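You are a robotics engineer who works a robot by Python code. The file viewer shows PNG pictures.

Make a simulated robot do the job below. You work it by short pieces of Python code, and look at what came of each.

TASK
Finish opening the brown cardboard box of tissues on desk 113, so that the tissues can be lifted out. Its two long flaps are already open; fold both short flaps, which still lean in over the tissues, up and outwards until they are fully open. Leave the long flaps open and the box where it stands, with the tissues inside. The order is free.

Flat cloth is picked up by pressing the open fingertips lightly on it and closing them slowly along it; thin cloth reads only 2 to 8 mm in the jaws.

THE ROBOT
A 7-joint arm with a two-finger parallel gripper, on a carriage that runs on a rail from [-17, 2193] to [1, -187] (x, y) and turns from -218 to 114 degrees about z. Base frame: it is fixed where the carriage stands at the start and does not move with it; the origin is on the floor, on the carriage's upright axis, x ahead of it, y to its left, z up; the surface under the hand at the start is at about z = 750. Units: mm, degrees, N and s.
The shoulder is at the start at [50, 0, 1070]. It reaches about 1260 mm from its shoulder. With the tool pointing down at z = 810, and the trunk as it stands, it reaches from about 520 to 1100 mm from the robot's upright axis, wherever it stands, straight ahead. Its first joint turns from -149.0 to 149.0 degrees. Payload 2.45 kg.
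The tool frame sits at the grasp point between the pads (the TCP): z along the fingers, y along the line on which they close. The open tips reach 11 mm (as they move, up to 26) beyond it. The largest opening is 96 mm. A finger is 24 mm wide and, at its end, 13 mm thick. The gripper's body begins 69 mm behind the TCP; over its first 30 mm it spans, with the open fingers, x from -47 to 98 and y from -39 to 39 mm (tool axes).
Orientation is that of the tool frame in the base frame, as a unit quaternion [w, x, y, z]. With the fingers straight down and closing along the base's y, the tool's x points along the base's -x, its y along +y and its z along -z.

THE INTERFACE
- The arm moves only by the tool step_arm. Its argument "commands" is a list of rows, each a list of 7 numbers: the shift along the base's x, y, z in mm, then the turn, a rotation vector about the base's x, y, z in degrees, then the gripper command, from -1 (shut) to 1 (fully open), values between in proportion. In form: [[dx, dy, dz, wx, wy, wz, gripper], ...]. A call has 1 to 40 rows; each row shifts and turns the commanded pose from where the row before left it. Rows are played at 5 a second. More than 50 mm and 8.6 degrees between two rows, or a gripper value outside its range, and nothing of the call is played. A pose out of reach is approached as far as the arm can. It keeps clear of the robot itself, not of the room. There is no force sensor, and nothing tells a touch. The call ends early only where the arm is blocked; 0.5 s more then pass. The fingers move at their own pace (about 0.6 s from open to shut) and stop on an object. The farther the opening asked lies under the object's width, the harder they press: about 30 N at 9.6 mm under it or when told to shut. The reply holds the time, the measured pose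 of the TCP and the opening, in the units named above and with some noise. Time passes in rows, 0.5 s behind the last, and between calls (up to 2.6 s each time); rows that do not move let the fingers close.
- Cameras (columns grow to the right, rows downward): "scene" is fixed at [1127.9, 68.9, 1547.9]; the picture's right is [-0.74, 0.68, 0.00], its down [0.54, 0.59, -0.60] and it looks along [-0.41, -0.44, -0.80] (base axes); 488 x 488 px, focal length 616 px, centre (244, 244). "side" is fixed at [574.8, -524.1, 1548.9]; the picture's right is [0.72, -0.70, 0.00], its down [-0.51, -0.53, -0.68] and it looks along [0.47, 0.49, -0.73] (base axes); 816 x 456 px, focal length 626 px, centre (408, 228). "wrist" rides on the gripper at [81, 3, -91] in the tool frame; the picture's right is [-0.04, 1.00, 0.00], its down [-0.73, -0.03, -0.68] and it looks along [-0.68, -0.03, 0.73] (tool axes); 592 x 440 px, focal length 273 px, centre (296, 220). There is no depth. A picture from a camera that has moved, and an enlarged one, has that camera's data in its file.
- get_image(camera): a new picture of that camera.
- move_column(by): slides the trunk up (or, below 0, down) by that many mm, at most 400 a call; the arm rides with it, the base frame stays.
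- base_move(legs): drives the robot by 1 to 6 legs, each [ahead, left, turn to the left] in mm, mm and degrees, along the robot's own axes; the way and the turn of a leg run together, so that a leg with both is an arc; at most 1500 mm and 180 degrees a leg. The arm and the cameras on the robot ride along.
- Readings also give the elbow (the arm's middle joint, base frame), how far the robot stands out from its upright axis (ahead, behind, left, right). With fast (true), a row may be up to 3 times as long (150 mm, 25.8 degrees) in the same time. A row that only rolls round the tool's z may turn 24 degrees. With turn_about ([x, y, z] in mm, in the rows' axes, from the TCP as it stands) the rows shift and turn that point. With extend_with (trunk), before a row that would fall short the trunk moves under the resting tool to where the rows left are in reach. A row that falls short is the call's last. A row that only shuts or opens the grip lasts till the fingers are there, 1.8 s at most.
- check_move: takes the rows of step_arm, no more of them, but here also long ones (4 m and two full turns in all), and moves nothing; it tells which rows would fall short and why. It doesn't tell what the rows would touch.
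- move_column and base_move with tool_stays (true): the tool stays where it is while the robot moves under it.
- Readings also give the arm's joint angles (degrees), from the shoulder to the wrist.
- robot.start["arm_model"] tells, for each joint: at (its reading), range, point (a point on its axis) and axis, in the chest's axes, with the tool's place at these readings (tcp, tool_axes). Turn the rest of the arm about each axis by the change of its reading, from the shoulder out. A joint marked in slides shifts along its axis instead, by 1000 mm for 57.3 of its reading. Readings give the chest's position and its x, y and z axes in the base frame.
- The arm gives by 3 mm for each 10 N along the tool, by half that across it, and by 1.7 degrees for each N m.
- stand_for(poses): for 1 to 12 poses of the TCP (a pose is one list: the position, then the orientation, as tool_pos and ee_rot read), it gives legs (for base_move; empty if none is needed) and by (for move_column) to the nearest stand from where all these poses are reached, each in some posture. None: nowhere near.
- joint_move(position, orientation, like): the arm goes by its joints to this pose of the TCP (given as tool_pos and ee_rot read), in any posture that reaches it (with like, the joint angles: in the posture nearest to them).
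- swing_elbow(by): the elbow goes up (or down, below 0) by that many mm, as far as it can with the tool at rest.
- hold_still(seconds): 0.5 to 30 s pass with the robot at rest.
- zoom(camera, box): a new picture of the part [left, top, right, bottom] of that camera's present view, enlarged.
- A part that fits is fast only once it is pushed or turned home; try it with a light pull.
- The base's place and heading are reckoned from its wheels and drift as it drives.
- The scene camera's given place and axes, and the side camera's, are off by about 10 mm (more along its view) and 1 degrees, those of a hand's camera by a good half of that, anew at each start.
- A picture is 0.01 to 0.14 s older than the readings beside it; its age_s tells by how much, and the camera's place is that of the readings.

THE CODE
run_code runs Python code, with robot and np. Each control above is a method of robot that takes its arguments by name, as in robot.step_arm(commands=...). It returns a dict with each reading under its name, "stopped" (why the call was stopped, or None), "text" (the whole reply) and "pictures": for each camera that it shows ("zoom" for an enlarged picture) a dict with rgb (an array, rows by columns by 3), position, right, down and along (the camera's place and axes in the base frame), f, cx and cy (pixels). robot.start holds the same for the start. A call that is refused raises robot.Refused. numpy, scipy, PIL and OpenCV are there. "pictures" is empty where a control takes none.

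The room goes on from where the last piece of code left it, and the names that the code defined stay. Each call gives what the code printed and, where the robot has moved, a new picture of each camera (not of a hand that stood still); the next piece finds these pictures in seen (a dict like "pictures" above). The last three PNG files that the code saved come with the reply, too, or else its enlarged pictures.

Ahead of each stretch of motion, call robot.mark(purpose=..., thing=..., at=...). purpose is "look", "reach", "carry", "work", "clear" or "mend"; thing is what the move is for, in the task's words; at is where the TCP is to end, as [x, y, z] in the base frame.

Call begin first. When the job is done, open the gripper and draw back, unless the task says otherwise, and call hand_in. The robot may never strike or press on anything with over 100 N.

Request:
begin()

```text
The code runs in /workdir/runs/start0.
time_s: 0.0
tool_pos: [736.1, -189.7, 1135.0]
ee_rot: [0.0, 0.0, 1.0, 0.0]
finger_gap: 96.1
joint angles: [15.4, 111.6, 7.8, 9.7, 0.0, -111.6, -15.4]
elbow: [646.5, -165.3, 1317.7]
trunk travel left (down, up): [-575.0, 135.0]
robot x, y, heading: [0.4, 1.8, -0.1]
stands out: [784.0, 267.0, 2404.0, 398.0]
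chest position: [-0.7, -0.3, 1068.5]
chest axes: [[1.0, 0.0, 0.0], [0.0, 1.0, 0.0], [0.0, 0.0, 1.0]]
at 0 s; pictures: scene, wrist, side
```

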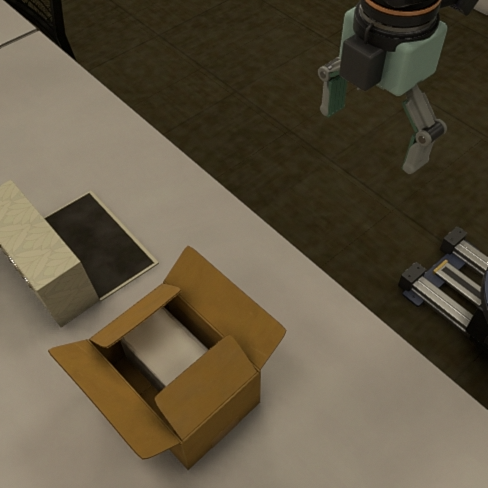

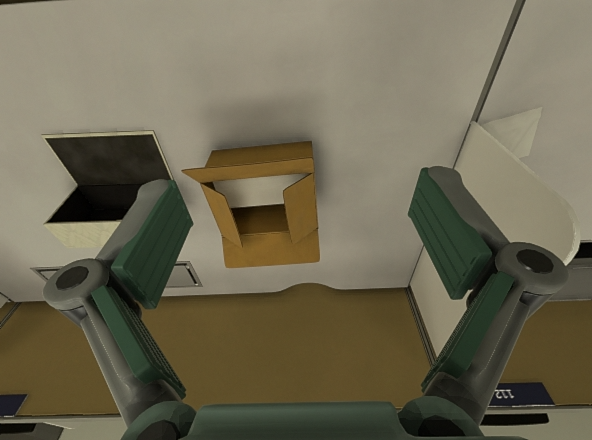

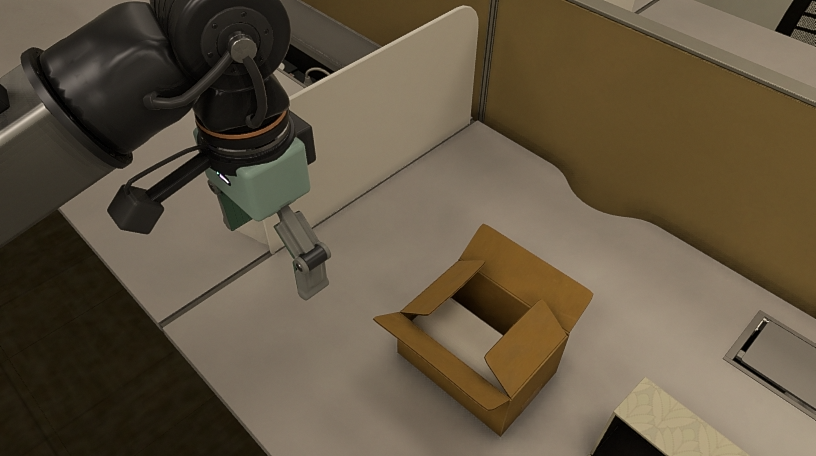

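```python
import numpy as np, json
from PIL import Image
print(robot.start.keys())
print(robot.start['arm_model'])
for k,p in robot.start['pictures'].items():
    print(k,{a:(b if a!='rgb' else b.shape) for a,b in p.items()})
Z={}
Z['scene']=robot.zoom(camera='scene',box=[40,230,300,480])['pictures']['zoom']
Z['side']=robot.zoom(camera='side',box=[360,210,610,445])['pictures']['zoom']
Z['wrist']=robot.zoom(camera='wrist',box=[170,125,340,280])['pictures']['zoom']
for k,p in Z.items():
    print(k,{a:(b if a!='rgb' else b.shape) for a,b in p.items()})
    Image.fromarray(p['rgb']).save(f'z_{k}.png')
```

```text
dict_keys(['stopped', 'text', 'time_s', 'tool_pos', 'ee_rot', 'finger_gap', 'joint angles', 'elbow', 'trunk travel left (down, up)', 'robot x, y, heading', 'stands out', 'chest position', 'chest axes', 'pictures', 'arm_model'])
{'at': [15.42, 111.65, 7.85, 9.73, 0.0, -111.65, -15.42], 'range': [[-147.0, 147.0], [38.0, 138.0], [0.0, 17.0], [0.0, 17.0], [-164.0, 164.0], [-115.0, 115.0], [-172.0, 172.0]], 'point': [[50.0, 0.0, -130.0], [50.0, 0.0, 0.0], [477.4, -117.9, 175.9], [647.4, -164.8, 246.0], [647.4, -164.8, 246.0], [737.0, -189.5, 282.8], [737.0, -189.5, 217.8]], 'axis': [[0.0, 0.0, -1.0], [-0.2659, -0.964, 0.0], [0.896, -0.2472, 0.3689], [0.896, -0.2472, 0.3689], [0.896, -0.2472, 0.3689], [-0.2659, -0.964, 0.0001], [0.0, -0.0001, -1.0]], 'slides': [False, False, True, True, False, False, False], 'tcp': [737.0, -189.5, 66.2], 'tool_axes': [[-1.0, 0.0, 0.0], [0.0, 1.0, -0.0001], [0.0, -0.0001, -1.0]]}
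scene {'position': array([1127.9,   68.9, 1547.9]), 'right': array([-0.7361,  0.6769,  0.    ]), 'down': array([ 0.5405,  0.5877, -0.602 ]), 'along': array([-0.4075, -0.4431, -0.7985]), 'f': 616.0, 'cx': 244.0, 'cy': 244.0, 'age_s': 0.063, 'rgb': (488, 488, 3)}
wrist {'position': array([ 656.1, -186.9, 1227. ]), 'right': array([ 0.0397,  0.9992, -0.0019]), 'down': array([ 0.7338, -0.0279,  0.6788]), 'along': array([ 0.6782, -0.0283, -0.7344]), 'f': 273.2, 'cx': 296.0, 'cy': 220.0, 'age_s': 0.028, 'rgb': (440, 592, 3)}
side {'position': array([ 574.8, -524.1, 1548.9]), 'right': array([ 0.7171, -0.697 ,  0.    ]), 'down': array([-0.5122, -0.5269, -0.6783]), 'along': array([ 0.4728,  0.4864, -0.7348]), 'f': 626.4, 'cx': 408.0, 'cy': 228.0, 'age_s': 0.085, 'rgb': (456, 816, 3)}
scene {'position': array([1127.9,   68.9, 1547.9]), 'right': array([-0.7361,  0.6769,  0.    ]), 'down': array([ 0.5405,  0.5877, -0.602 ]), 'along': array([-0.4075, -0.4431, -0.7985]), 'f': 1156.2, 'cx': 382.9, 'cy': 35.7, 'age_s': 0.063, 'rgb': (488, 488, 3)}
side {'position': array([ 574.8, -524.1, 1548.9]), 'right': array([ 0.7171, -0.697 ,  0.    ]), 'down': array([-0.5122, -0.5269, -0.6783]), 'along': array([ 0.4728,  0.4864, -0.7348]), 'f': 1215.5, 'cx': 258.6, 'cy': 34.9, 'age_s': 0.085, 'rgb': (456, 816, 3)}
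wrist {'position': array([ 656.1, -186.9, 1227. ]), 'right': array([ 0.0397,  0.9992, -0.0019]), 'down': array([ 0.7338, -0.0279,  0.6788]), 'along': array([ 0.6782, -0.0283, -0.7344]), 'f': 775.4, 'cx': 412.4, 'cy': 269.7, 'age_s': 0.028, 'rgb': (440, 592, 3)}
at 0 s; pictures: z_scene.png, z_side.png, z_wrist.png
```

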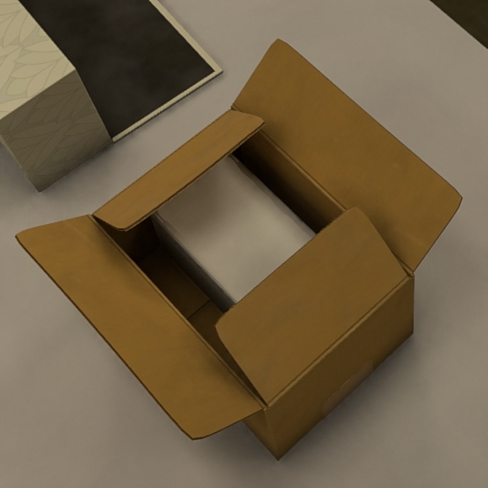

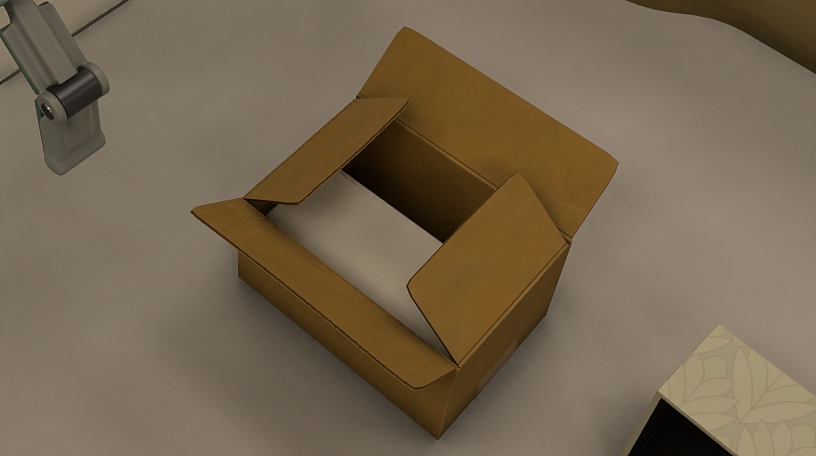

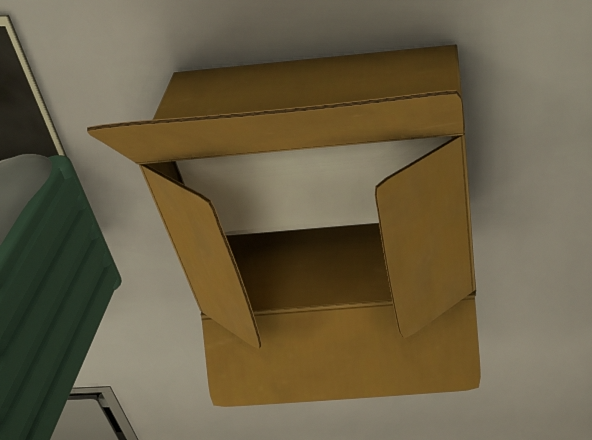

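```python
def ray(p,uv):
    d=np.array(p['along'])+np.array(p['right'])*(uv[0]-p['cx'])/p['f']+np.array(p['down'])*(uv[1]-p['cy'])/p['f']
    return np.array(p['position'],float),d/np.linalg.norm(d)
def proj(p,X):
    v=np.array(X,float)-p['position']; z=v@p['along']
    return np.array([p['cx']+p['f']*(v@p['right'])/z,p['cy']+p['f']*(v@p['down'])/z])
def tri(obs):
    A=np.zeros((3,3));b=np.zeros(3)
    for p,uv in obs:
        o,d=ray(p,uv);M=np.eye(3)-np.outer(d,d);A+=M;b+=M@o
    X=np.linalg.solve(A,b)
    return X,[np.round(proj(p,X)-uv,1).tolist() for p,uv in obs]
pts={
'rim n-':dict(scene=(232,108),side=(458,367),wrist=(141,164)),
'rim n+':dict(scene=(413,273),side=(244,198),wrist=(464,135)),
'rim f+':dict(scene=(266,407),side=(358,96),wrist=(475,293)),
'rim f-':dict(scene=(92,215),side=(571,241),wrist=(202,316)),
'A(-y) tip n':dict(scene=(266,120),side=(405,283),wrist=(211,201)),
'A(-y) tip f':dict(scene=(125,231),side=(519,172),wrist=(261,349)),
'B(+y) tip n':dict(scene=(358,205),side=(297,206),wrist=(376,186)),
'B(+y) tip f':dict(scene=(214,323),side=(410,98),wrist=(403,339)),
'Ln tip-':dict(scene=(278,37),side=(418,390),wrist=(86,128)),
'Ln tip+':dict(scene=(464,197),side=(190,209),wrist=(461,91)),
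'Lf tip-':dict(scene=(14,234),side=(620,160),wrist=(213,407)),
'Lf tip+':dict(scene=(194,441),side=(405,25),wrist=(481,388)),
'bot n-':dict(side=(438,439),wrist=(174,72)),
'bot n+':dict(scene=(413,336),side=(238,276),wrist=(457,45)),
}
for k,o in pts.items():
    X,r=tri([(Z[c],uv) for c,uv in o.items()]); print(k,X.round(1),r)
```

```text
rim n- [ 904.9 -348.5  860.9] [[-15.1, -5.3], [-13.5, 1.6], [6.8, -2.1]]
rim n+ [ 897.6 -165.8  858.4] [[-13.6, -1.5], [-12.0, 3.4], [4.4, 3.1]]
rim f+ [1021.5 -159.8  858.7] [[-10.4, -0.3], [-9.3, 3.2], [0.8, 2.8]]
rim f- [1027.5 -342.5  863. ] [[-16.3, -4.8], [-13.8, 1.5], [3.0, -2.2]]
A(-y) tip n [ 906.  -301.2  898.8] [[-13.5, -4.5], [-12.0, 3.7], [7.2, 0.8]]
A(-y) tip f [1023.6 -296.8  898.4] [[-15.1, -3.9], [-12.4, 1.9], [2.8, -1.3]]
B(+y) tip n [ 902.4 -213.1  894.1] [[-14.1, -3.4], [-10.4, 2.5], [6.8, 0.1]]
B(+y) tip f [1019.3 -207.1  899.5] [[-11.7, -1.1], [-10.1, 3.1], [1.2, 1.9]]
Ln tip- [ 857.1 -351.3  899.9] [[-15.9, -5.9], [-15.9, 3.0], [9.7, -0.6]]
Ln tip+ [ 849.1 -168.7  896. ] [[-11.6, -1.6], [-10.7, 4.7], [6.4, 5.1]]
Lf tip- [1076.  -338.8  903. ] [[-14.6, -3.8], [-12.3, 2.0], [1.5, -1.4]]
Lf tip+ [1069.7 -158.5  899.6] [[-11.1, 0.2], [-9.6, 2.1], [-0.9, 1.6]]
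bot n- [ 904.8 -354.6  763.7] [[-2.7, 4.8], [1.6, 5.5]]
bot n+ [ 895.  -163.8  756.6] [[-10.7, -2.5], [-8.2, 4.5], [6.6, 3.3]]
at 0 s; pictures: none, as the robot has not moved
```

```python
G={}
G['scene']=robot.zoom(camera='scene',box=[305,40,455,190])['pictures']['zoom']
G['side']=robot.zoom(camera='side',box=[160,170,410,310])['pictures']['zoom']
G['wrist']=robot.zoom(camera='wrist',box=[0,0,592,440])['pictures']['zoom']
import cv2
T0=np.array(robot.start['tool_pos'])
for k,p in G.items():
    im=p['rgb'].copy()
    s=2 if k!='side' else 1.5
    im=cv2.resize(im,None,fx=s,fy=s,interpolation=cv2.INTER_CUBIC)
    for sy in(-1,1):
        for dx in(-12,12):
            for dy in (48,61):
                q=proj(p,T0+[dx,sy*dy,-11])*s
                cv2.circle(im,tuple(int(v) for v in q),2,(255,0,0),-1)
    Image.fromarray(im).save(f'g_{k}.png')
```

```text
at 0 s; pictures: g_scene.png, g_side.png, g_wrist.png
```

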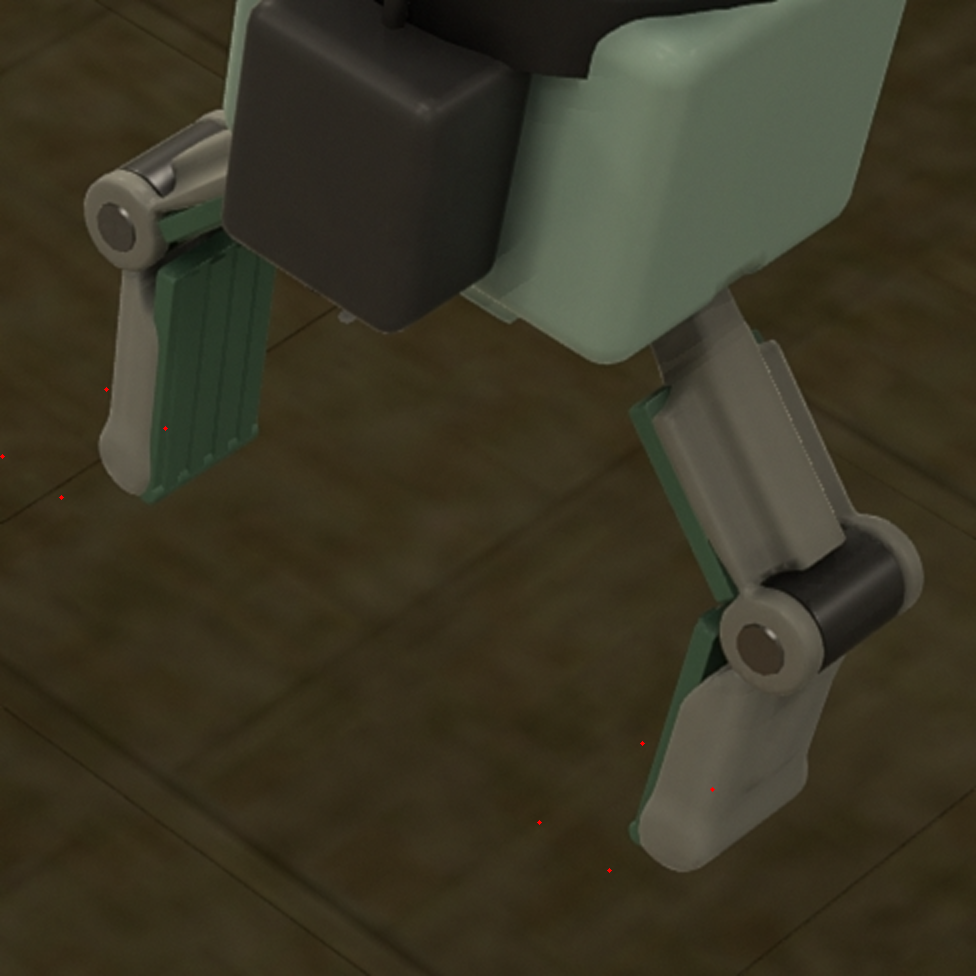

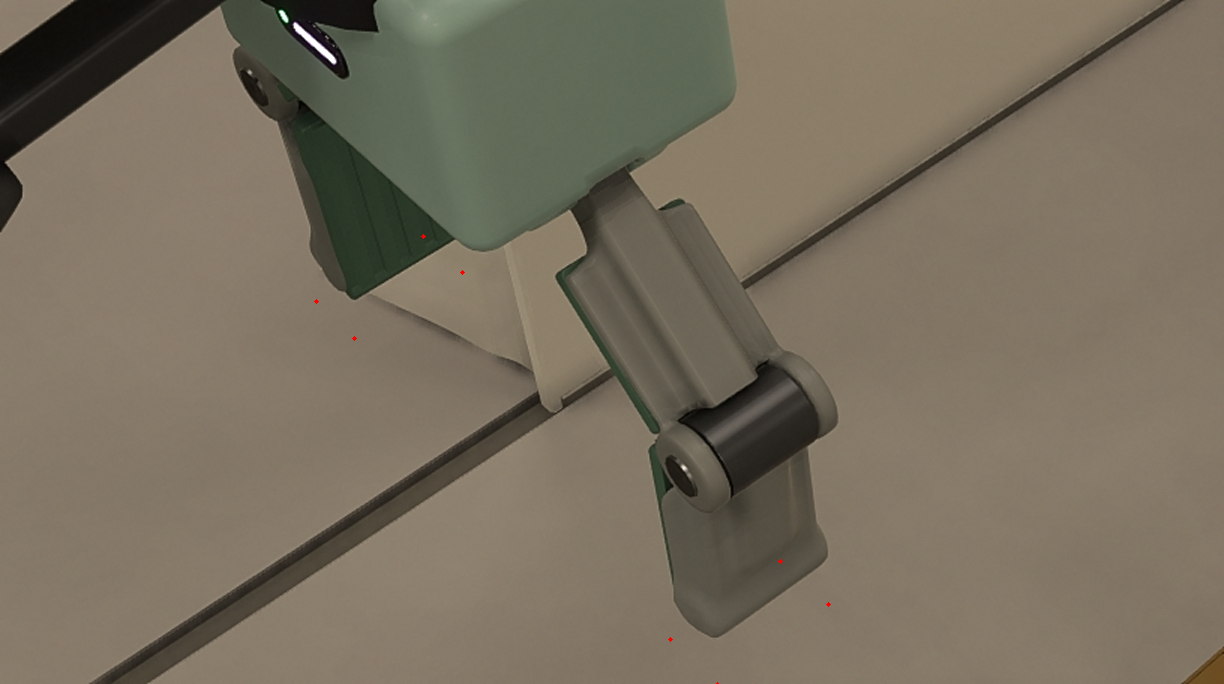

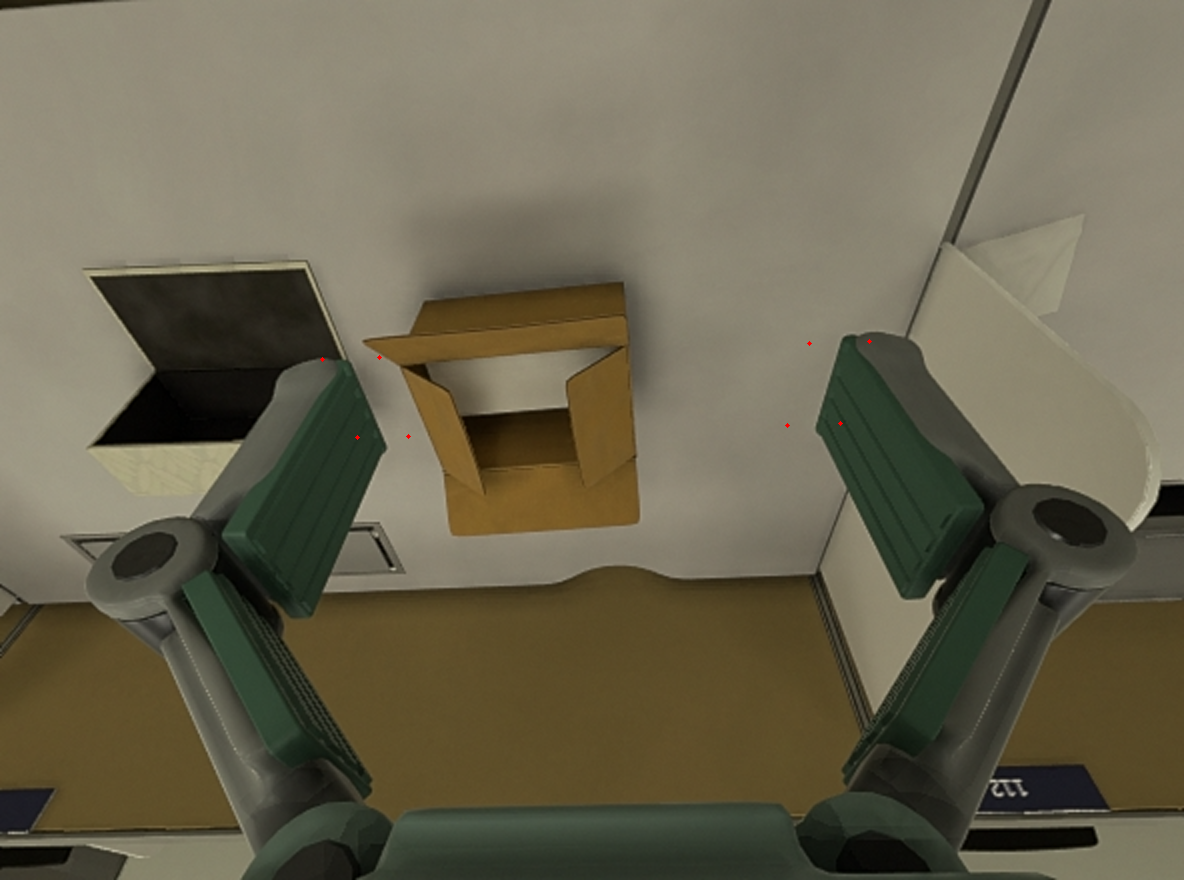

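```python
from scipy.optimize import least_squares
from scipy.spatial.transform import Rotation as R
S0=robot.start['pictures']
def corr(p,c,cam):
    # c: 3 shift (mm) + 3 rotvec (deg) in camera axes
    M=np.array([p['right'],p['down'],p['along']]).T
    M2=M@R.from_rotvec(np.radians(c[3:])).as_matrix()
    q=dict(p); q['position']=np.array(p['position'])+M@c[:3]; q['right'],q['down'],q['along']=M2.T
    return q
def boxpts(b):
    cx,cy,yaw,L,W,zt,zh,Lf,Ll,aA,aB,aN,aF,ins=b
    c,s=np.cos(np.radians(yaw)),np.sin(np.radians(yaw))
    def w(x,y,z): return np.array([cx+c*x-s*y,cy+s*x+c*y,z])
    r=np.radians;P={}
    for nx,sx in(('n',-1),('f',1)):
        for ny,sy in(('-',-1),('+',1)):
            P[f'rim {nx}{ny}']=w(sx*W/2,sy*L/2,zh);P[f'bot {nx}{ny}']=w(sx*W/2,sy*L/2,zt)
            a=r(aN if sx<0 else aF)
            P[f'L{nx} tip{ny}']=w(sx*(W/2-Ll*np.cos(a)),sy*L/2,zh+Ll*np.sin(a))
            a=r(aA if sy<0 else aB)
            P[('A(-y)' if sy<0 else 'B(+y)')+f' tip {nx}']=w(sx*(W/2-ins),sy*(L/2-Lf*np.cos(a)),zh+Lf*np.sin(a))
    return P
pts['bot f+']=dict(scene=(278,460)); pts['bot f-']=dict(side=(546,316))
gobs=[('scene',2,'pad',1,-1,(148,501)),('scene',2,'pad',-1,-1,(259,432)),('scene',2,'pad',1,1,(631,835)),
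('side',1.5,'pad',-1,1,(352,299)),('wrist',2,'pad',-1,-1,(347,361)),('wrist',2,'pad',1,-1,(386,448)),('wrist',2,'pad',-1,1,(843,336)),('wrist',2,'pad',1,1,(817,431)),
('scene',2,'kn',1,-1,(116,228)),('scene',2,'kn',1,1,(760,649)),('side',1.5,'kn',-1,1,(254,86)),('side',1.5,'kn',-1,-1,(681,475)),('wrist',2,'kn',-1,-1,(143,556)),('wrist',2,'kn',-1,1,(1069,521))]
free={'div far':dict(side=(477,121),wrist=(409,287)),'div near':dict(side=(273,254),wrist=(452,170)),
'lid -':dict(scene=(91,191),wrist=(41,134)),'lid +':dict(scene=(159,263),wrist=(154,130.5))}
cams=['scene','side','wrist']
def unpack(x):
    return {k:x[6*i:6*i+6] for i,k in enumerate(cams)},x[18:32],x[32:38],x[38:].reshape(-1,3)
def res(x,show=False):
    C,b,g,F=unpack(x);r=[]
    P=boxpts(b)
    for k,o in pts.items():
        for c,uv in o.items():
            e=proj(corr(Z[c],C[c],c),P[k])-uv; r+=list(e/2)
            if show:print(k,c,e.round(1))
    for c,s,t,sx,sy,uv in gobs:
        a=g[:3] if t=='pad' else g[3:]
        e=proj(corr(G[c],C[c],c),T0+[sx*a[0],sy*a[1],a[2]])*s-uv; r+=list(e/4)
        if show:print(c,t,e.round(1))
    for X,(k,o) in zip(F,free.items()):
        for c,uv in o.items():
            e=proj(corr(S0[c],C[c],c),X)-uv; r+=list(e/1.5)
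        r.append((X[2]-b[5])/4)
    for c in cams:
        sg=np.array([7,7,12,.7,.7,.7])*(0.55 if c=='wrist' else 1); r+=list(C[c]/sg)
    r+=list((g[:3]-[12,48,-11])/[1,3,3]); r.append((b[5]-750)/6)
    return np.array(r)
x0=np.r_[np.zeros(18),[963,-254,-2,183,123,752,860,60,60,38,38,140,140,2],[12,48,-11,15,60,30],np.concatenate([tri([(S0[c],uv) for c,uv in o.items()])[0] for o in free.values()])]
sol=least_squares(res,x0);C,b,g,F=unpack(sol.x)
np.set_printoptions(suppress=True,precision=1,linewidth=150)
res(sol.x,True);print(C);print(b);print(g);print(F)
sd=np.sqrt(np.diag(np.linalg.inv(sol.jac.T@sol.jac)));print(sd[18:32])
```

```text
rim n- scene [ 1.2 -0.9]
rim n- side [1.1 0.3]
rim n- wrist [-1.2 -2.4]
rim n+ scene [-0.8  0.5]
rim n+ side [-5.3  3.3]
rim n+ wrist [-0.3  0.4]
rim f+ scene [ 0.  -0.2]
rim f+ side [-2.6  0.8]
rim f+ wrist [-2.2  3.7]
rim f- scene [-2.2  0.6]
rim f- side [-0.9 -2.3]
rim f- wrist [-0.2 -0.8]
A(-y) tip n scene [1.5 0.6]
A(-y) tip n side [2.4 2.8]
A(-y) tip n wrist [-0.6  0.2]
A(-y) tip f scene [ 0.5 -0.2]
A(-y) tip f side [-1.8 -2.6]
A(-y) tip f wrist [0.2 0.3]
B(+y) tip n scene [-0.6 -1.3]
B(+y) tip n side [-0.4 -0.9]
B(+y) tip n wrist [1.1 1.6]
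B(+y) tip f scene [0.1 2.9]
B(+y) tip f side [-0.8  2.3]
B(+y) tip f wrist [-2.3  0.5]
Ln tip- scene [1.3 0. ]
Ln tip- side [0.4 1. ]
Ln tip- wrist [ 0.2 -0.9]
Ln tip+ scene [1.9 1.5]
Ln tip+ side [-3.   1.9]
Ln tip+ wrist [2.1 4.4]
Lf tip- scene [-0.2  0.4]
Lf tip- side [ 1.3 -0.3]
Lf tip- wrist [-2.3 -1.3]
Lf tip+ scene [0.6 1.9]
Lf tip+ side [-3.9 -0.3]
Lf tip+ wrist [-1.7  1.3]
bot n- side [1.9 0.3]
bot n- wrist [3.9 2.3]
bot n+ scene [-3.  -2.3]
bot n+ side [0.9 4. ]
bot n+ wrist [-1.3  4.9]
bot f+ scene [ 0.4 -2.4]
bot f- side [-2.7 -0.1]
scene pad [ 2.9 -0.2]
scene pad [-1.1  0.4]
scene pad [1.1 1.7]
side pad [-1.1  2.1]
wrist pad [ 1.7 -2.7]
wrist pad [-0.4 -0.7]
wrist pad [2.4 4.1]
wrist pad [-1.7  2.4]
scene kn [ 1.4 -1.4]
scene kn [-4.4 -2.3]
side kn [-7.6 -1.5]
side kn [ 7.4 -2.2]
wrist kn [ 0.6 -6.6]
wrist kn [-1.1  2.5]
{'scene': array([ -3.5,   2.6, -14.8,   0.1,  -1. ,  -1. ]), 'side': array([-12.7,  11.3,   5. ,   0.6,   1. ,   0.2]), 'wrist': array([-0.8, -1. , 10.5, -0.3,  0.2,  0.3])}
[ 971.9 -256.9    3.   184.9  127.5  752.5  852.5   60.6   63.    38.6   37.9  140.7  141.7    3.6]
[12.5 49.6 -8.4 14.9 61.2 39.5]
[[1409.   122.6  748.9]
 [ 919.2   99.2  765.9]
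 [ 864.2 -650.8  754.2]
 [ 866.6 -447.1  753.9]]
[2.7 1.4 0.2 1.9 1.5 4.5 3.6 0.9 0.9 0.8 0.9 0.8 1.1 0.5]
at 0 s; pictures: none, as the robot has not moved
```

```python
from scipy.spatial.transform import Slerp
R0=R.from_quat([0,1,0,0])
QZ=19.0   # centre of the closed fingertips, beyond the TCP
def pose(sy,u,z,al,bb=None):
    """fingertip centre at u outwards of / z above the hinge of flap sy, fingers leaning al deg outwards"""
    bb=b if bb is None else bb
    Y=R.from_euler('z',bb[2],degrees=True)
    Q=np.array([bb[0],bb[1],bb[6]])+Y.apply([0,sy*(bb[3]/2+u),z])
    Rt=Y*R.from_euler('x',sy*al,degrees=True)*R0
    return Q-Rt.apply([0,0,QZ]),Rt
cmd=(T0.copy(),R0)
def rows_for(poses,grip,start=None):
    p,r=start or cmd; out=[]
    for i,(p2,r2) in enumerate(poses):
        gg=grip[i] if hasattr(grip,'__len__') else grip
        out.append([float(v) for v in np.r_[p2-p,np.degrees((r2*r.inv()).as_rotvec()),gg]]);p,r=p2,r2
    return out
def play(poses,grip):
    global cmd
    o=robot.step_arm(commands=rows_for(poses,grip)); cmd=poses[-1]
    q=o['ee_rot'];Rm=R.from_quat([q[1],q[2],q[3],q[0]])
    print(o['text']);print('err',np.array(o['tool_pos'])-cmd[0],np.degrees((Rm*cmd[1].inv()).as_rotvec()))
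    return o
def bez(P,n,r0,r1):
    s=np.linspace(0,1,n+1)[1:]; s=0.5*s+0.5*(3*s**2-2*s**3); sl=Slerp([0,1],R.concatenate([r0,r1]))
    out=[]
    for t in s:
        Q=[np.array(p,float) for p in P]
        while len(Q)>1: Q=[(1-t)*a+t*c for a,c in zip(Q,Q[1:])]
        out.append((Q[0],sl(min(t,1))))
    return out
pre=pose(1,-80,65,25)
appr=bez([T0,pre[0]+[-40,-10,90],pre[0]],12,R0,pre[1])
print(pre[0]);print(np.array(rows_for(appr,-1)))
test=appr+[pose(1,-64,22,25),pose(1,0,48,15),pose(1,48,0,0),pose(1,45,-20,0),pose(1,50,80,0),pose(-1,-80,65,25),pose(-1,-64,22,25),pose(-1,0,48,15),pose(-1,48,0,0),pose(-1,45,-20,0)]
print(robot.check_move(commands=rows_for(test,-1))['text'])
# neighbour box and tissue top
cs={k:corr(S0[k],C[k],k) for k in cams}
print('neighbour top corner',tri([(cs['scene'],(80,262)),(cs['side'],(615,411))]))
print('neighbour top corner',tri([(cs['scene'],(37,290)),(cs['side'],(645,377))]))
cz={k:corr(Z[k],C[k],k) for k in cams}
for zz in (810,820,830,840,850):
    o1=[]
    for c,uv in (('scene',(195,258)),('side',(394,206)),('wrist',(300,229))):
        o,d=ray(cz[c],uv);o1.append((o+d*(zz-o[2])/d[2]).round(0))
    print(o1)
```

```text
[ 971.6 -252.5  934.8]
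[[ 19.7  -7.3 -11.3   1.3   0.    0.2  -1. ]
 [ 25.1  -9.  -14.9   1.7   0.    0.2  -1. ]
 [ 28.2  -9.8 -17.7   2.1   0.1   0.2  -1. ]
 [ 29.2  -9.7 -19.6   2.3   0.1   0.3  -1. ]
 [ 28.4  -8.8 -20.7   2.5   0.1   0.3  -1. ]
 [ 26.1  -7.4 -21.    2.6   0.1   0.3  -1. ]
 [ 22.7  -5.6 -20.5   2.6   0.1   0.3  -1. ]
 [ 18.8  -3.7 -19.4   2.5   0.1   0.3  -1. ]
 [ 14.7  -2.  -17.7   2.3   0.1   0.3  -1. ]
 [ 10.8  -0.6 -15.4   2.1   0.1   0.2  -1. ]
 [  7.4   0.4 -12.6   1.7   0.    0.2  -1. ]
 [  4.5   0.8  -9.3   1.3   0.    0.2  -1. ]]
every row is in reach
neighbour top corner (array([ 983.3, -450. ,  862.1]), [[0.7, 0.2], [0.8, -0.2]])
neighbour top corner (array([1051. , -451.2,  858.4]), [[0.9, 0.3], [1.0, -0.2]])
[array([ 997., -293.,  810.]), array([1002., -228.,  810.]), array([1002., -278.,  810.])]
[array([ 999., -288.,  820.]), array([ 996., -232.,  820.]), array([ 994., -275.,  820.])]
[array([1001., -283.,  830.]), array([ 990., -236.,  830.]), array([ 986., -273.,  830.])]
[array([1002., -278.,  840.]), array([ 984., -240.,  840.]), array([ 977., -271.,  840.])]
[array([1004., -273.,  850.]), array([ 978., -244.,  850.]), array([ 969., -269.,  850.])]
at 0 s; pictures: scene, wrist, side
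```

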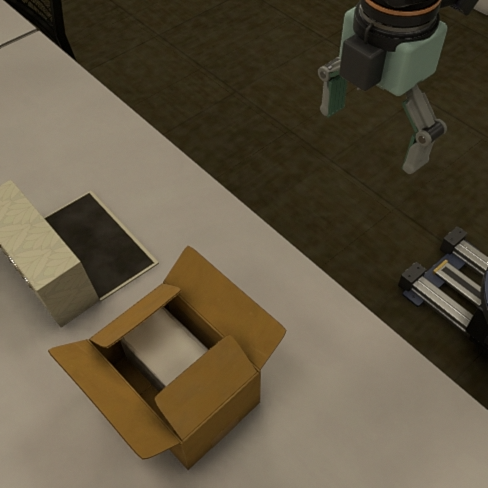

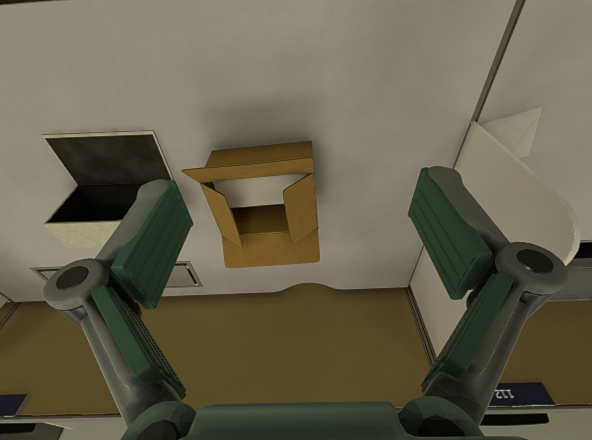

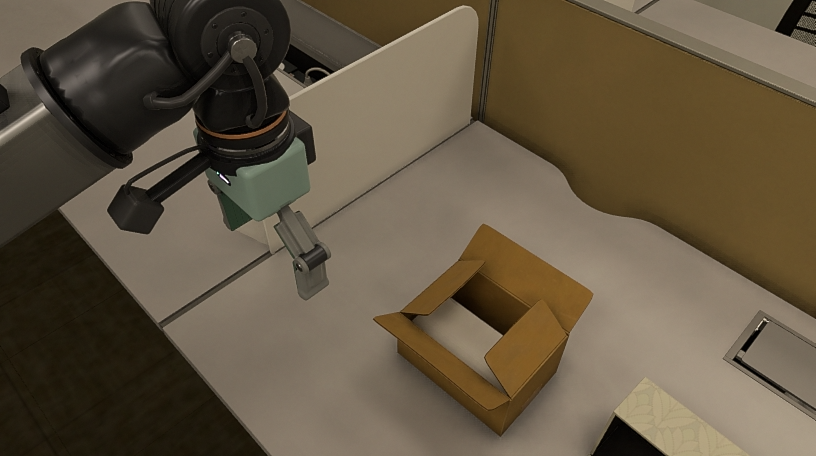

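```python
robot.mark(purpose='reach',thing='short flap of the box of tissues (+y side)',at=pre[0].round(0).tolist())
o=play(appr,list(np.clip(np.linspace(0.7,-1.6,12),-1,1)))
o1=o
W1=robot.get_image(camera='wrist')['pictures']['wrist']
Z1={}
Z1['scene']=robot.zoom(camera='scene',box=[40,230,300,480])['pictures']['zoom']
Z1['side']=robot.zoom(camera='side',box=[360,210,610,445])['pictures']['zoom']
Z1['wrist']=W1
def overlay(p,cam,name,bb=None,s=2,extra=[]):
    q=corr(p,C[cam],cam); im=cv2.resize(p['rgb'],None,fx=s,fy=s,interpolation=cv2.INTER_CUBIC)
    for k,X in list(boxpts(b if bb is None else bb).items())+[('',e) for e in extra]:
        if (X-q['position'])@q['along']>10:
            cv2.circle(im,tuple(int(round(v)) for v in proj(q,X)*s),3,(255,0,0) if k else (0,255,255),-1)
    Image.fromarray(im).save(name)
ex=[cmd[0]+cmd[1].apply([sx*12,sy*13,26]) for sx in(-1,1) for sy in(-1,0,1)]
for k in cams: overlay(Z1[k],k,f'o_{k}.png',extra=ex,s=2 if k!='side' else 1.5)
```

```text
time_s: 3.0
tool_pos: [972.9, -253.8, 935.7]
ee_rot: [-0.006, -0.026, 0.976, 0.216]
finger_gap: 0.1
joint angles: [20.4, 93.5, 14.4, 16.1, 23.4, -103.0, -20.0]
elbow: [882.0, -312.5, 1122.7]
joints allow a turn about the tool's z of: [190.0, -150.0]
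trunk travel left (down, up): [-575.0, 135.0]
robot x, y, heading: [0.4, 1.8, -0.1]
stands out: [1025.0, 267.0, 2404.0, 402.0]
chest position: [-0.7, -0.3, 1068.5]
chest axes: [[1.0, 0.0, 0.0], [0.0, 1.0, 0.0], [0.0, 0.0, 1.0]]
err [ 1.3 -1.3  0.9] [-0.   0.   0.1]
at 3 s; pictures: scene, wrist, side, o_scene.png, o_side.png, o_wrist.png
```

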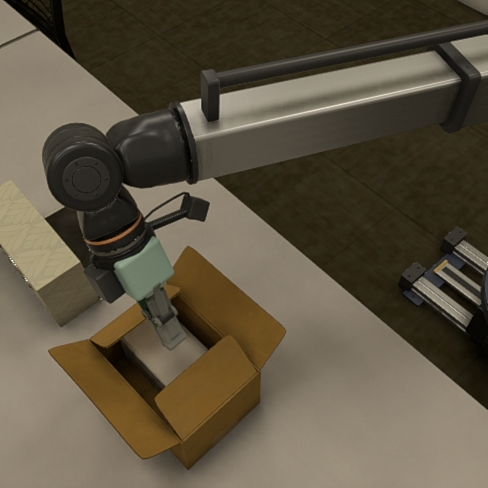

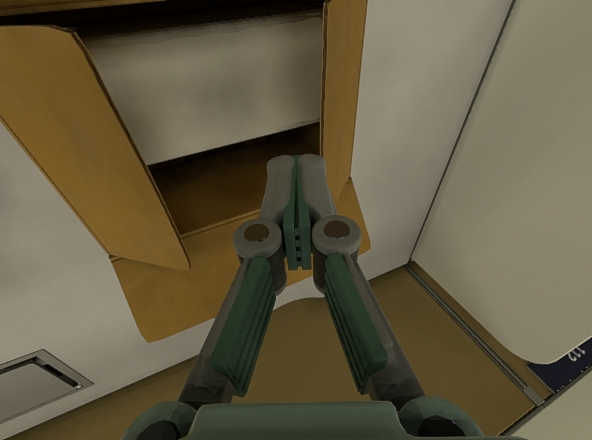

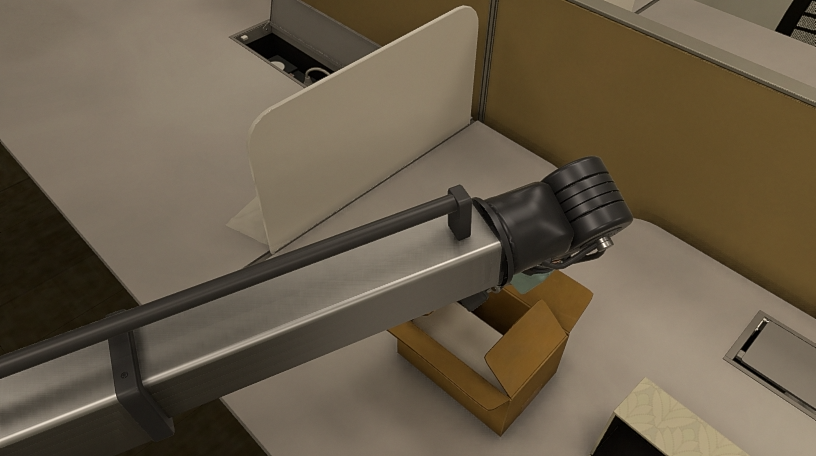

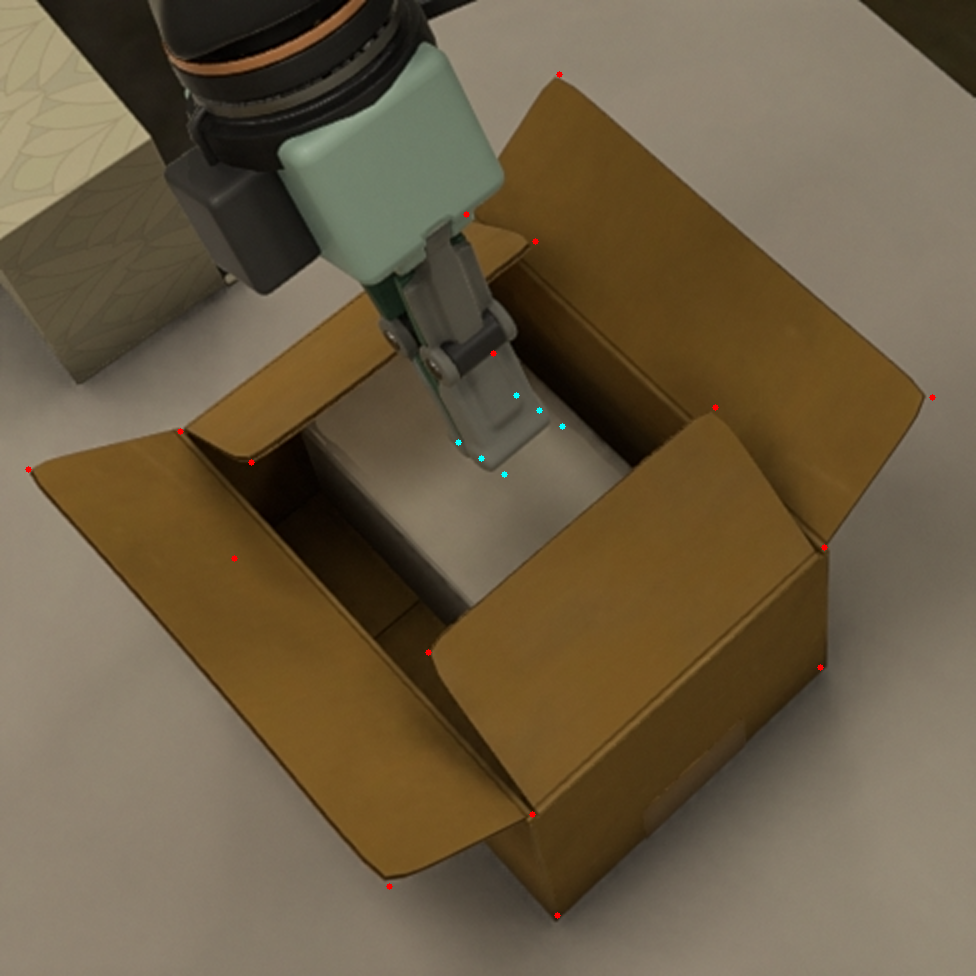

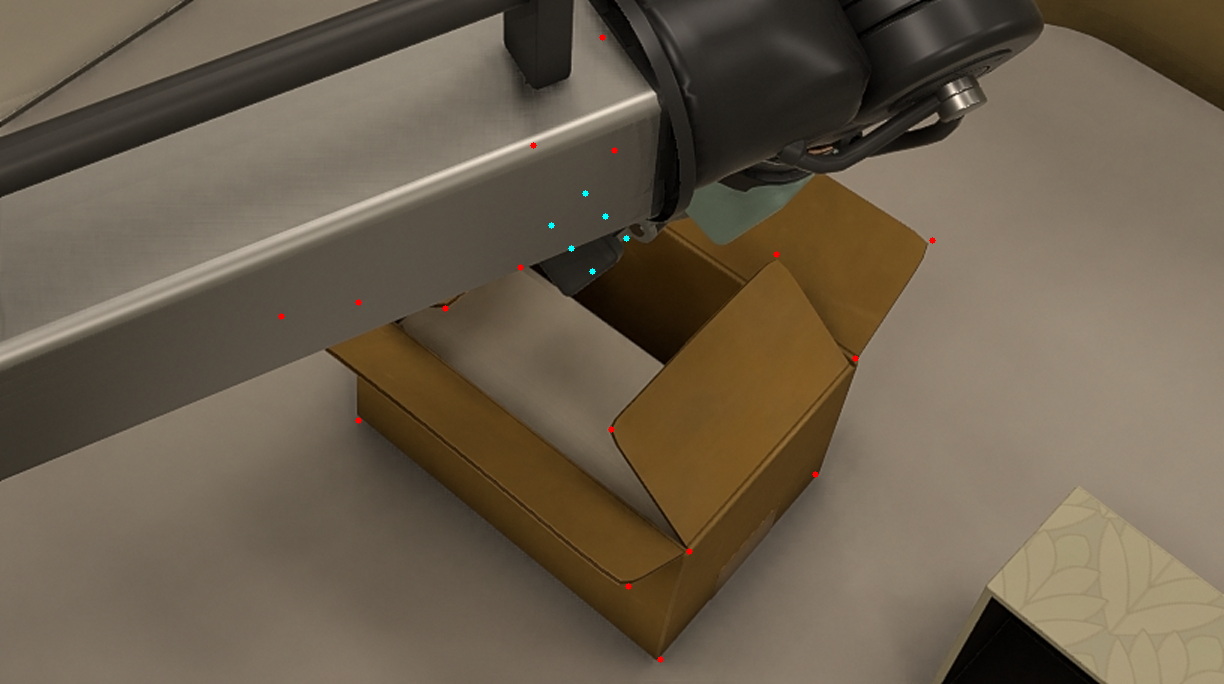

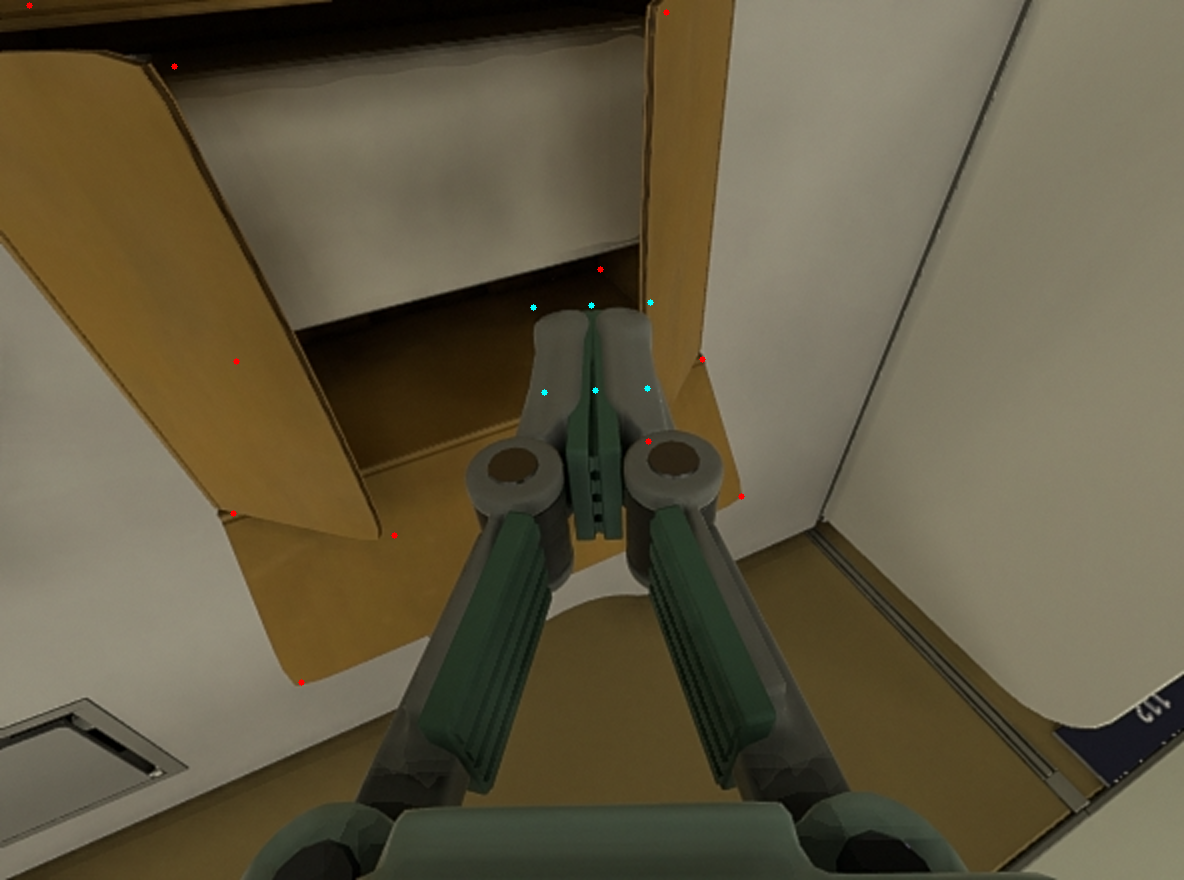

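```python
w1={'rim f-':(217,513),'rim f+':(703,357),'A(-y) tip f':(384,542),'A(-y) tip n':(147,55),'Lf tip-':(292,686),'Lf tip+':(744,499),'B(+y) tip n':(651,-4)}
q=o1['ee_rot'];R1=R.from_quat([q[1],q[2],q[3],q[0]]);T1=np.array(o1['tool_pos'])
def res2(x,show=False):
    r=list(res(x[:-1]));C,b,g,F=unpack(x[:-1]);P=boxpts(b);tl=x[-1]
    cw=corr(W1,C['wrist'],'wrist')
    for k,uv in w1.items():
        e=proj(cw,P[k])*2-uv;r+=list(e/4)
        if show:print(k,e)
    e=proj(cw,T1+R1.apply([12,0,tl]))*2-(592,315);r+=list(e/3)
    if show:print(e)
    cs_=corr(Z1['scene'],C['scene'],'scene')
    for sx,uv in((-1,(492,470)),(1,(550,422))):
        e=proj(cs_,T1+R1.apply([sx*12,10,tl-2]))*2-uv;r+=list(e/5)
        if show:print(e)
    r.append((tl-25)/2)
    return np.array(r)
sol2=least_squares(res2,np.r_[sol.x,25]);res2(sol2.x,True);C,b,g,F=unpack(sol2.x[:-1])
print(C);print(b,g,sol2.x[-1]);print(np.sqrt(np.diag(np.linalg.inv(sol2.jac.T@sol2.jac)))[18:32])
print([robot.get_image(camera='side').get('tool_pos') for i in range(2)])
```

```text
rim f- [5.2 0.6]
rim f+ [-2.7  1.6]
A(-y) tip f [ 0.7 -4.1]
A(-y) tip n [-1. -2.]
Lf tip- [-1.   0.3]
Lf tip+ [-3.8 -1.3]
B(+y) tip n [4.1 4.6]
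[-4.4  0.1]
[-3.2  0.5]
[-2.  -0.7]
{'scene': array([-2.1,  2.1, -8.9,  0.1, -1.1, -0.7]), 'side': array([-14.1,  11.4,   7.5,   0.5,   1.1,   0.3]), 'wrist': array([-0.2, -2.1, 13. , -0.3, -0.2,  0.4])}
[ 970.3 -258.7    2.8  184.3  126.7  752.2  852.    60.5   62.8   38.7   37.4  140.7  141.5    3.3] [ 12.4  49.1 -10.   14.5  60.7  37.3] 26.234936031040835
[0.6 0.7 0.2 0.7 0.7 1.9 1.5 0.6 0.6 0.7 0.8 0.7 1.  0.5]
[None, None]
at 3 s; pictures: none, as the robot has not moved
```

```python
def arc(sy,phis,rho,als):
    return [pose(sy,-rho*np.cos(np.radians(f)),rho*np.sin(np.radians(f)),a) for f,a in zip(phis,als)]
def al_of(f): return float(np.interp(f,[35,150],[25,0]))
ins=[pose(1,-76,52,25),pose(1,-70,37,25),pose(1,-63,26,25),pose(1,-53,23,25)]
ph=[32,42,53,64,75,86,97]
up=arc(1,ph,49,[al_of(f) for f in ph])
robot.mark(purpose='work',thing='short flap of the box of tissues (+y side)',at=up[-1][0].round(0).tolist())
o=play(ins+up,-1)
def views(bb=None):
    V={}
    V['scene']=robot.zoom(camera='scene',box=[40,230,300,480])['pictures']['zoom']
    V['side']=robot.zoom(camera='side',box=[360,210,610,445])['pictures']['zoom']
    for k in V: overlay(V[k],k,f'o_{k}.png',bb=bb,s=2 if k!='side' else 1.5)
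    return V
V=views()
```

```text
time_s: 5.7
tool_pos: [967.8, -164.0, 919.9]
ee_rot: [-0.002, -0.025, 0.995, 0.099]
finger_gap: 0.1
joint angles: [12.7, 93.8, 13.0, 14.7, 11.0, -96.8, -14.4]
elbow: [872.8, -187.1, 1127.6]
joints allow a turn about the tool's z of: [180.0, -150.0]
trunk travel left (down, up): [-575.0, 135.0]
robot x, y, heading: [0.4, 1.8, -0.1]
stands out: [1016.0, 267.0, 2404.0, 398.0]
chest position: [-0.7, -0.3, 1068.5]
chest axes: [[1.0, 0.0, 0.0], [0.0, 1.0, 0.0], [0.0, 0.0, 1.0]]
err [2.1 0.5 0.6] [-0.2 -0.1  0.1]
at 6 s; pictures: scene, wrist, side, o_scene.png, o_side.png
```

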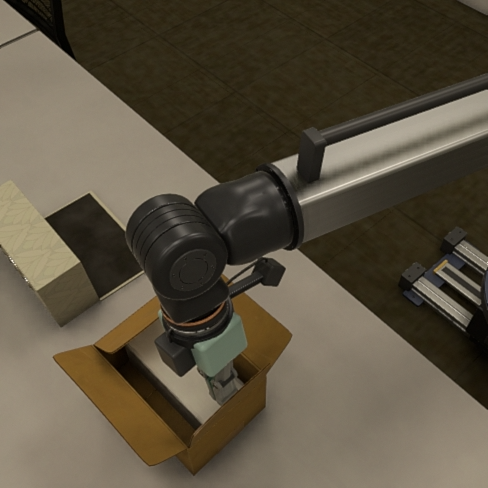

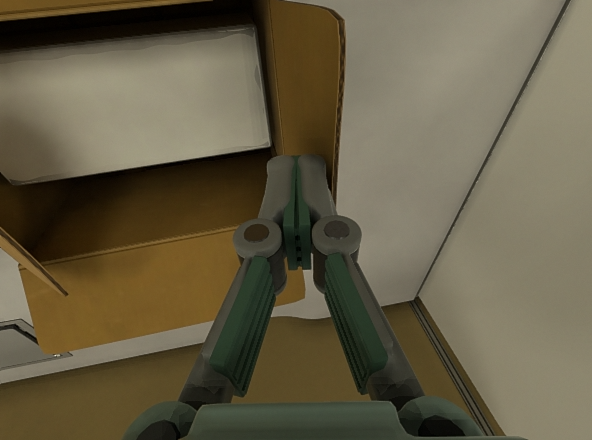

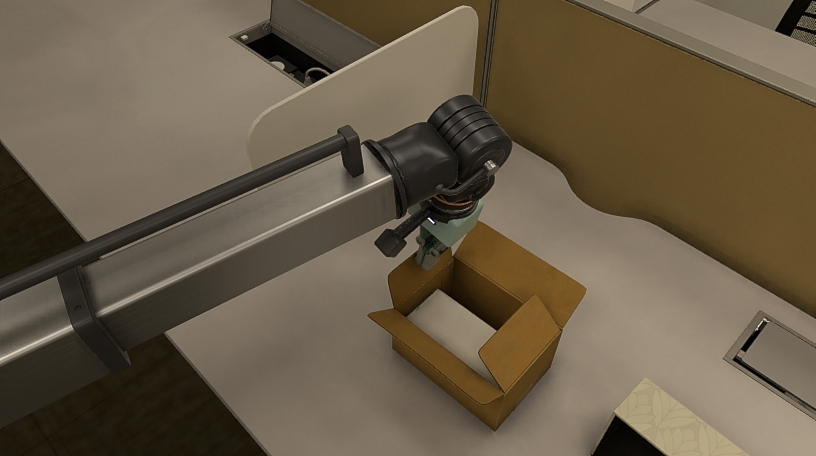

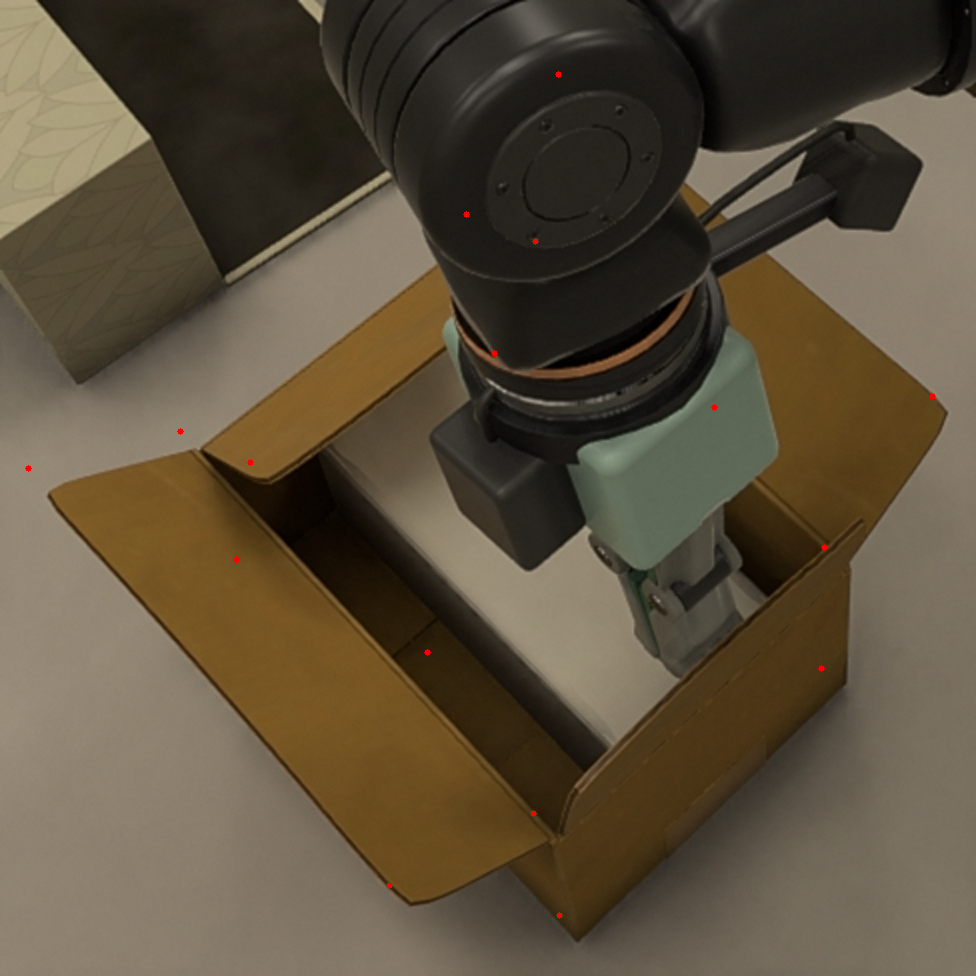

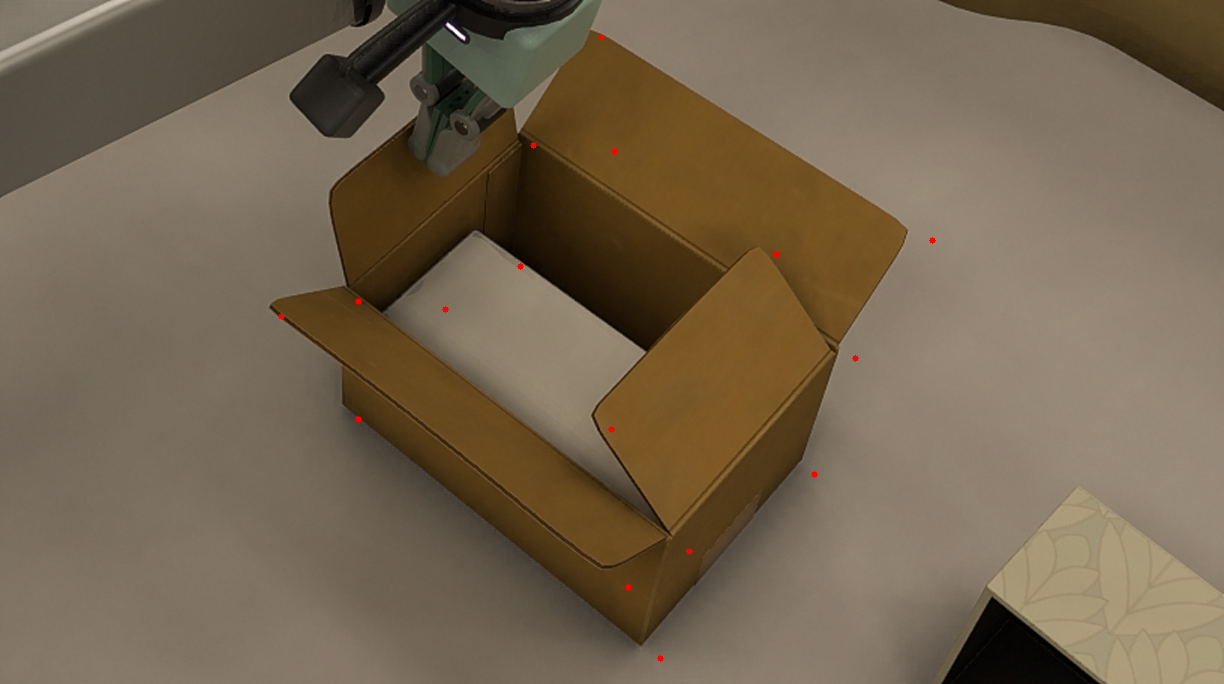

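```python
b0=b.copy(); P0=boxpts(b0)
def fit_state(obs,bb,idx):
    # obs: list of (camera, picture, scale, name, uv); offsets of the first fit are taken out
    def f(x):
        b2=bb.copy();b2[idx]=x;P=boxpts(b2);r=[]
        for c,p,s,k,uv in obs:
            e=proj(corr(p,C[c],c),P[k])-np.array(uv)/s
            if c!='wrist' and c in pts.get(k,{}) and 'B(' not in k and 'A(' not in k: e=e-(proj(corr(Z[c],C[c],c),P0[k])-pts[k][c])
            r+=list(e)
        return np.array(r)
    s=least_squares(f,bb[idx]);b2=bb.copy();b2[idx]=s.x
    print('rms',np.sqrt(np.mean(s.fun**2)).round(2),'shift',b2[:3]-b0[:3],'flaps A,B,N,F',b2[9:13]);return b2
sc={'rim f-':(203,452),'rim f+':(557,838),'bot f+':(579,941),'bot n+':(847,682),'Lf tip-':(47,494),'Lf tip+':(410,907),'Ln tip+':(949,410),'B(+y) tip n':(866,518),'B(+y) tip f':(572,795)}
sd_={'rim n+':(347,287),'rim f+':(520,134),'rim f-':(838,348),'rim n-':(670,537),'bot n-':(641,646),'bot n+':(343,404),'bot f-':(802,460),'B(+y) tip n':(328,192)}
obs=[('scene',V['scene'],2,k,uv) for k,uv in sc.items()]+[('side',V['side'],1.5,k,uv) for k,uv in sd_.items()]
b1=fit_state(obs,b0,[0,1,2,10])
def Qof(sy,bb,p=None):
    p=p or cmd
    Q=p[0]+p[1].apply([0,0,QZ]);v=R.from_euler('z',-bb[2],degrees=True).apply(Q-[bb[0],bb[1],bb[6]])
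    return np.array([v[0],sy*v[1]-bb[3]/2,v[2]])
print(Qof(1,b1))
Image.fromarray(robot.zoom(camera='wrist',box=[220,0,420,230])['pictures']['zoom']['rgb']).save('w.png')
```

```text
rms 1.37 shift [-0.3  9.8  0.4] flaps A,B,N,F [ 38.7 101.7 140.7 141.5]
[ 0.4 -3.9 48.6]
at 6 s; pictures: w.png
```

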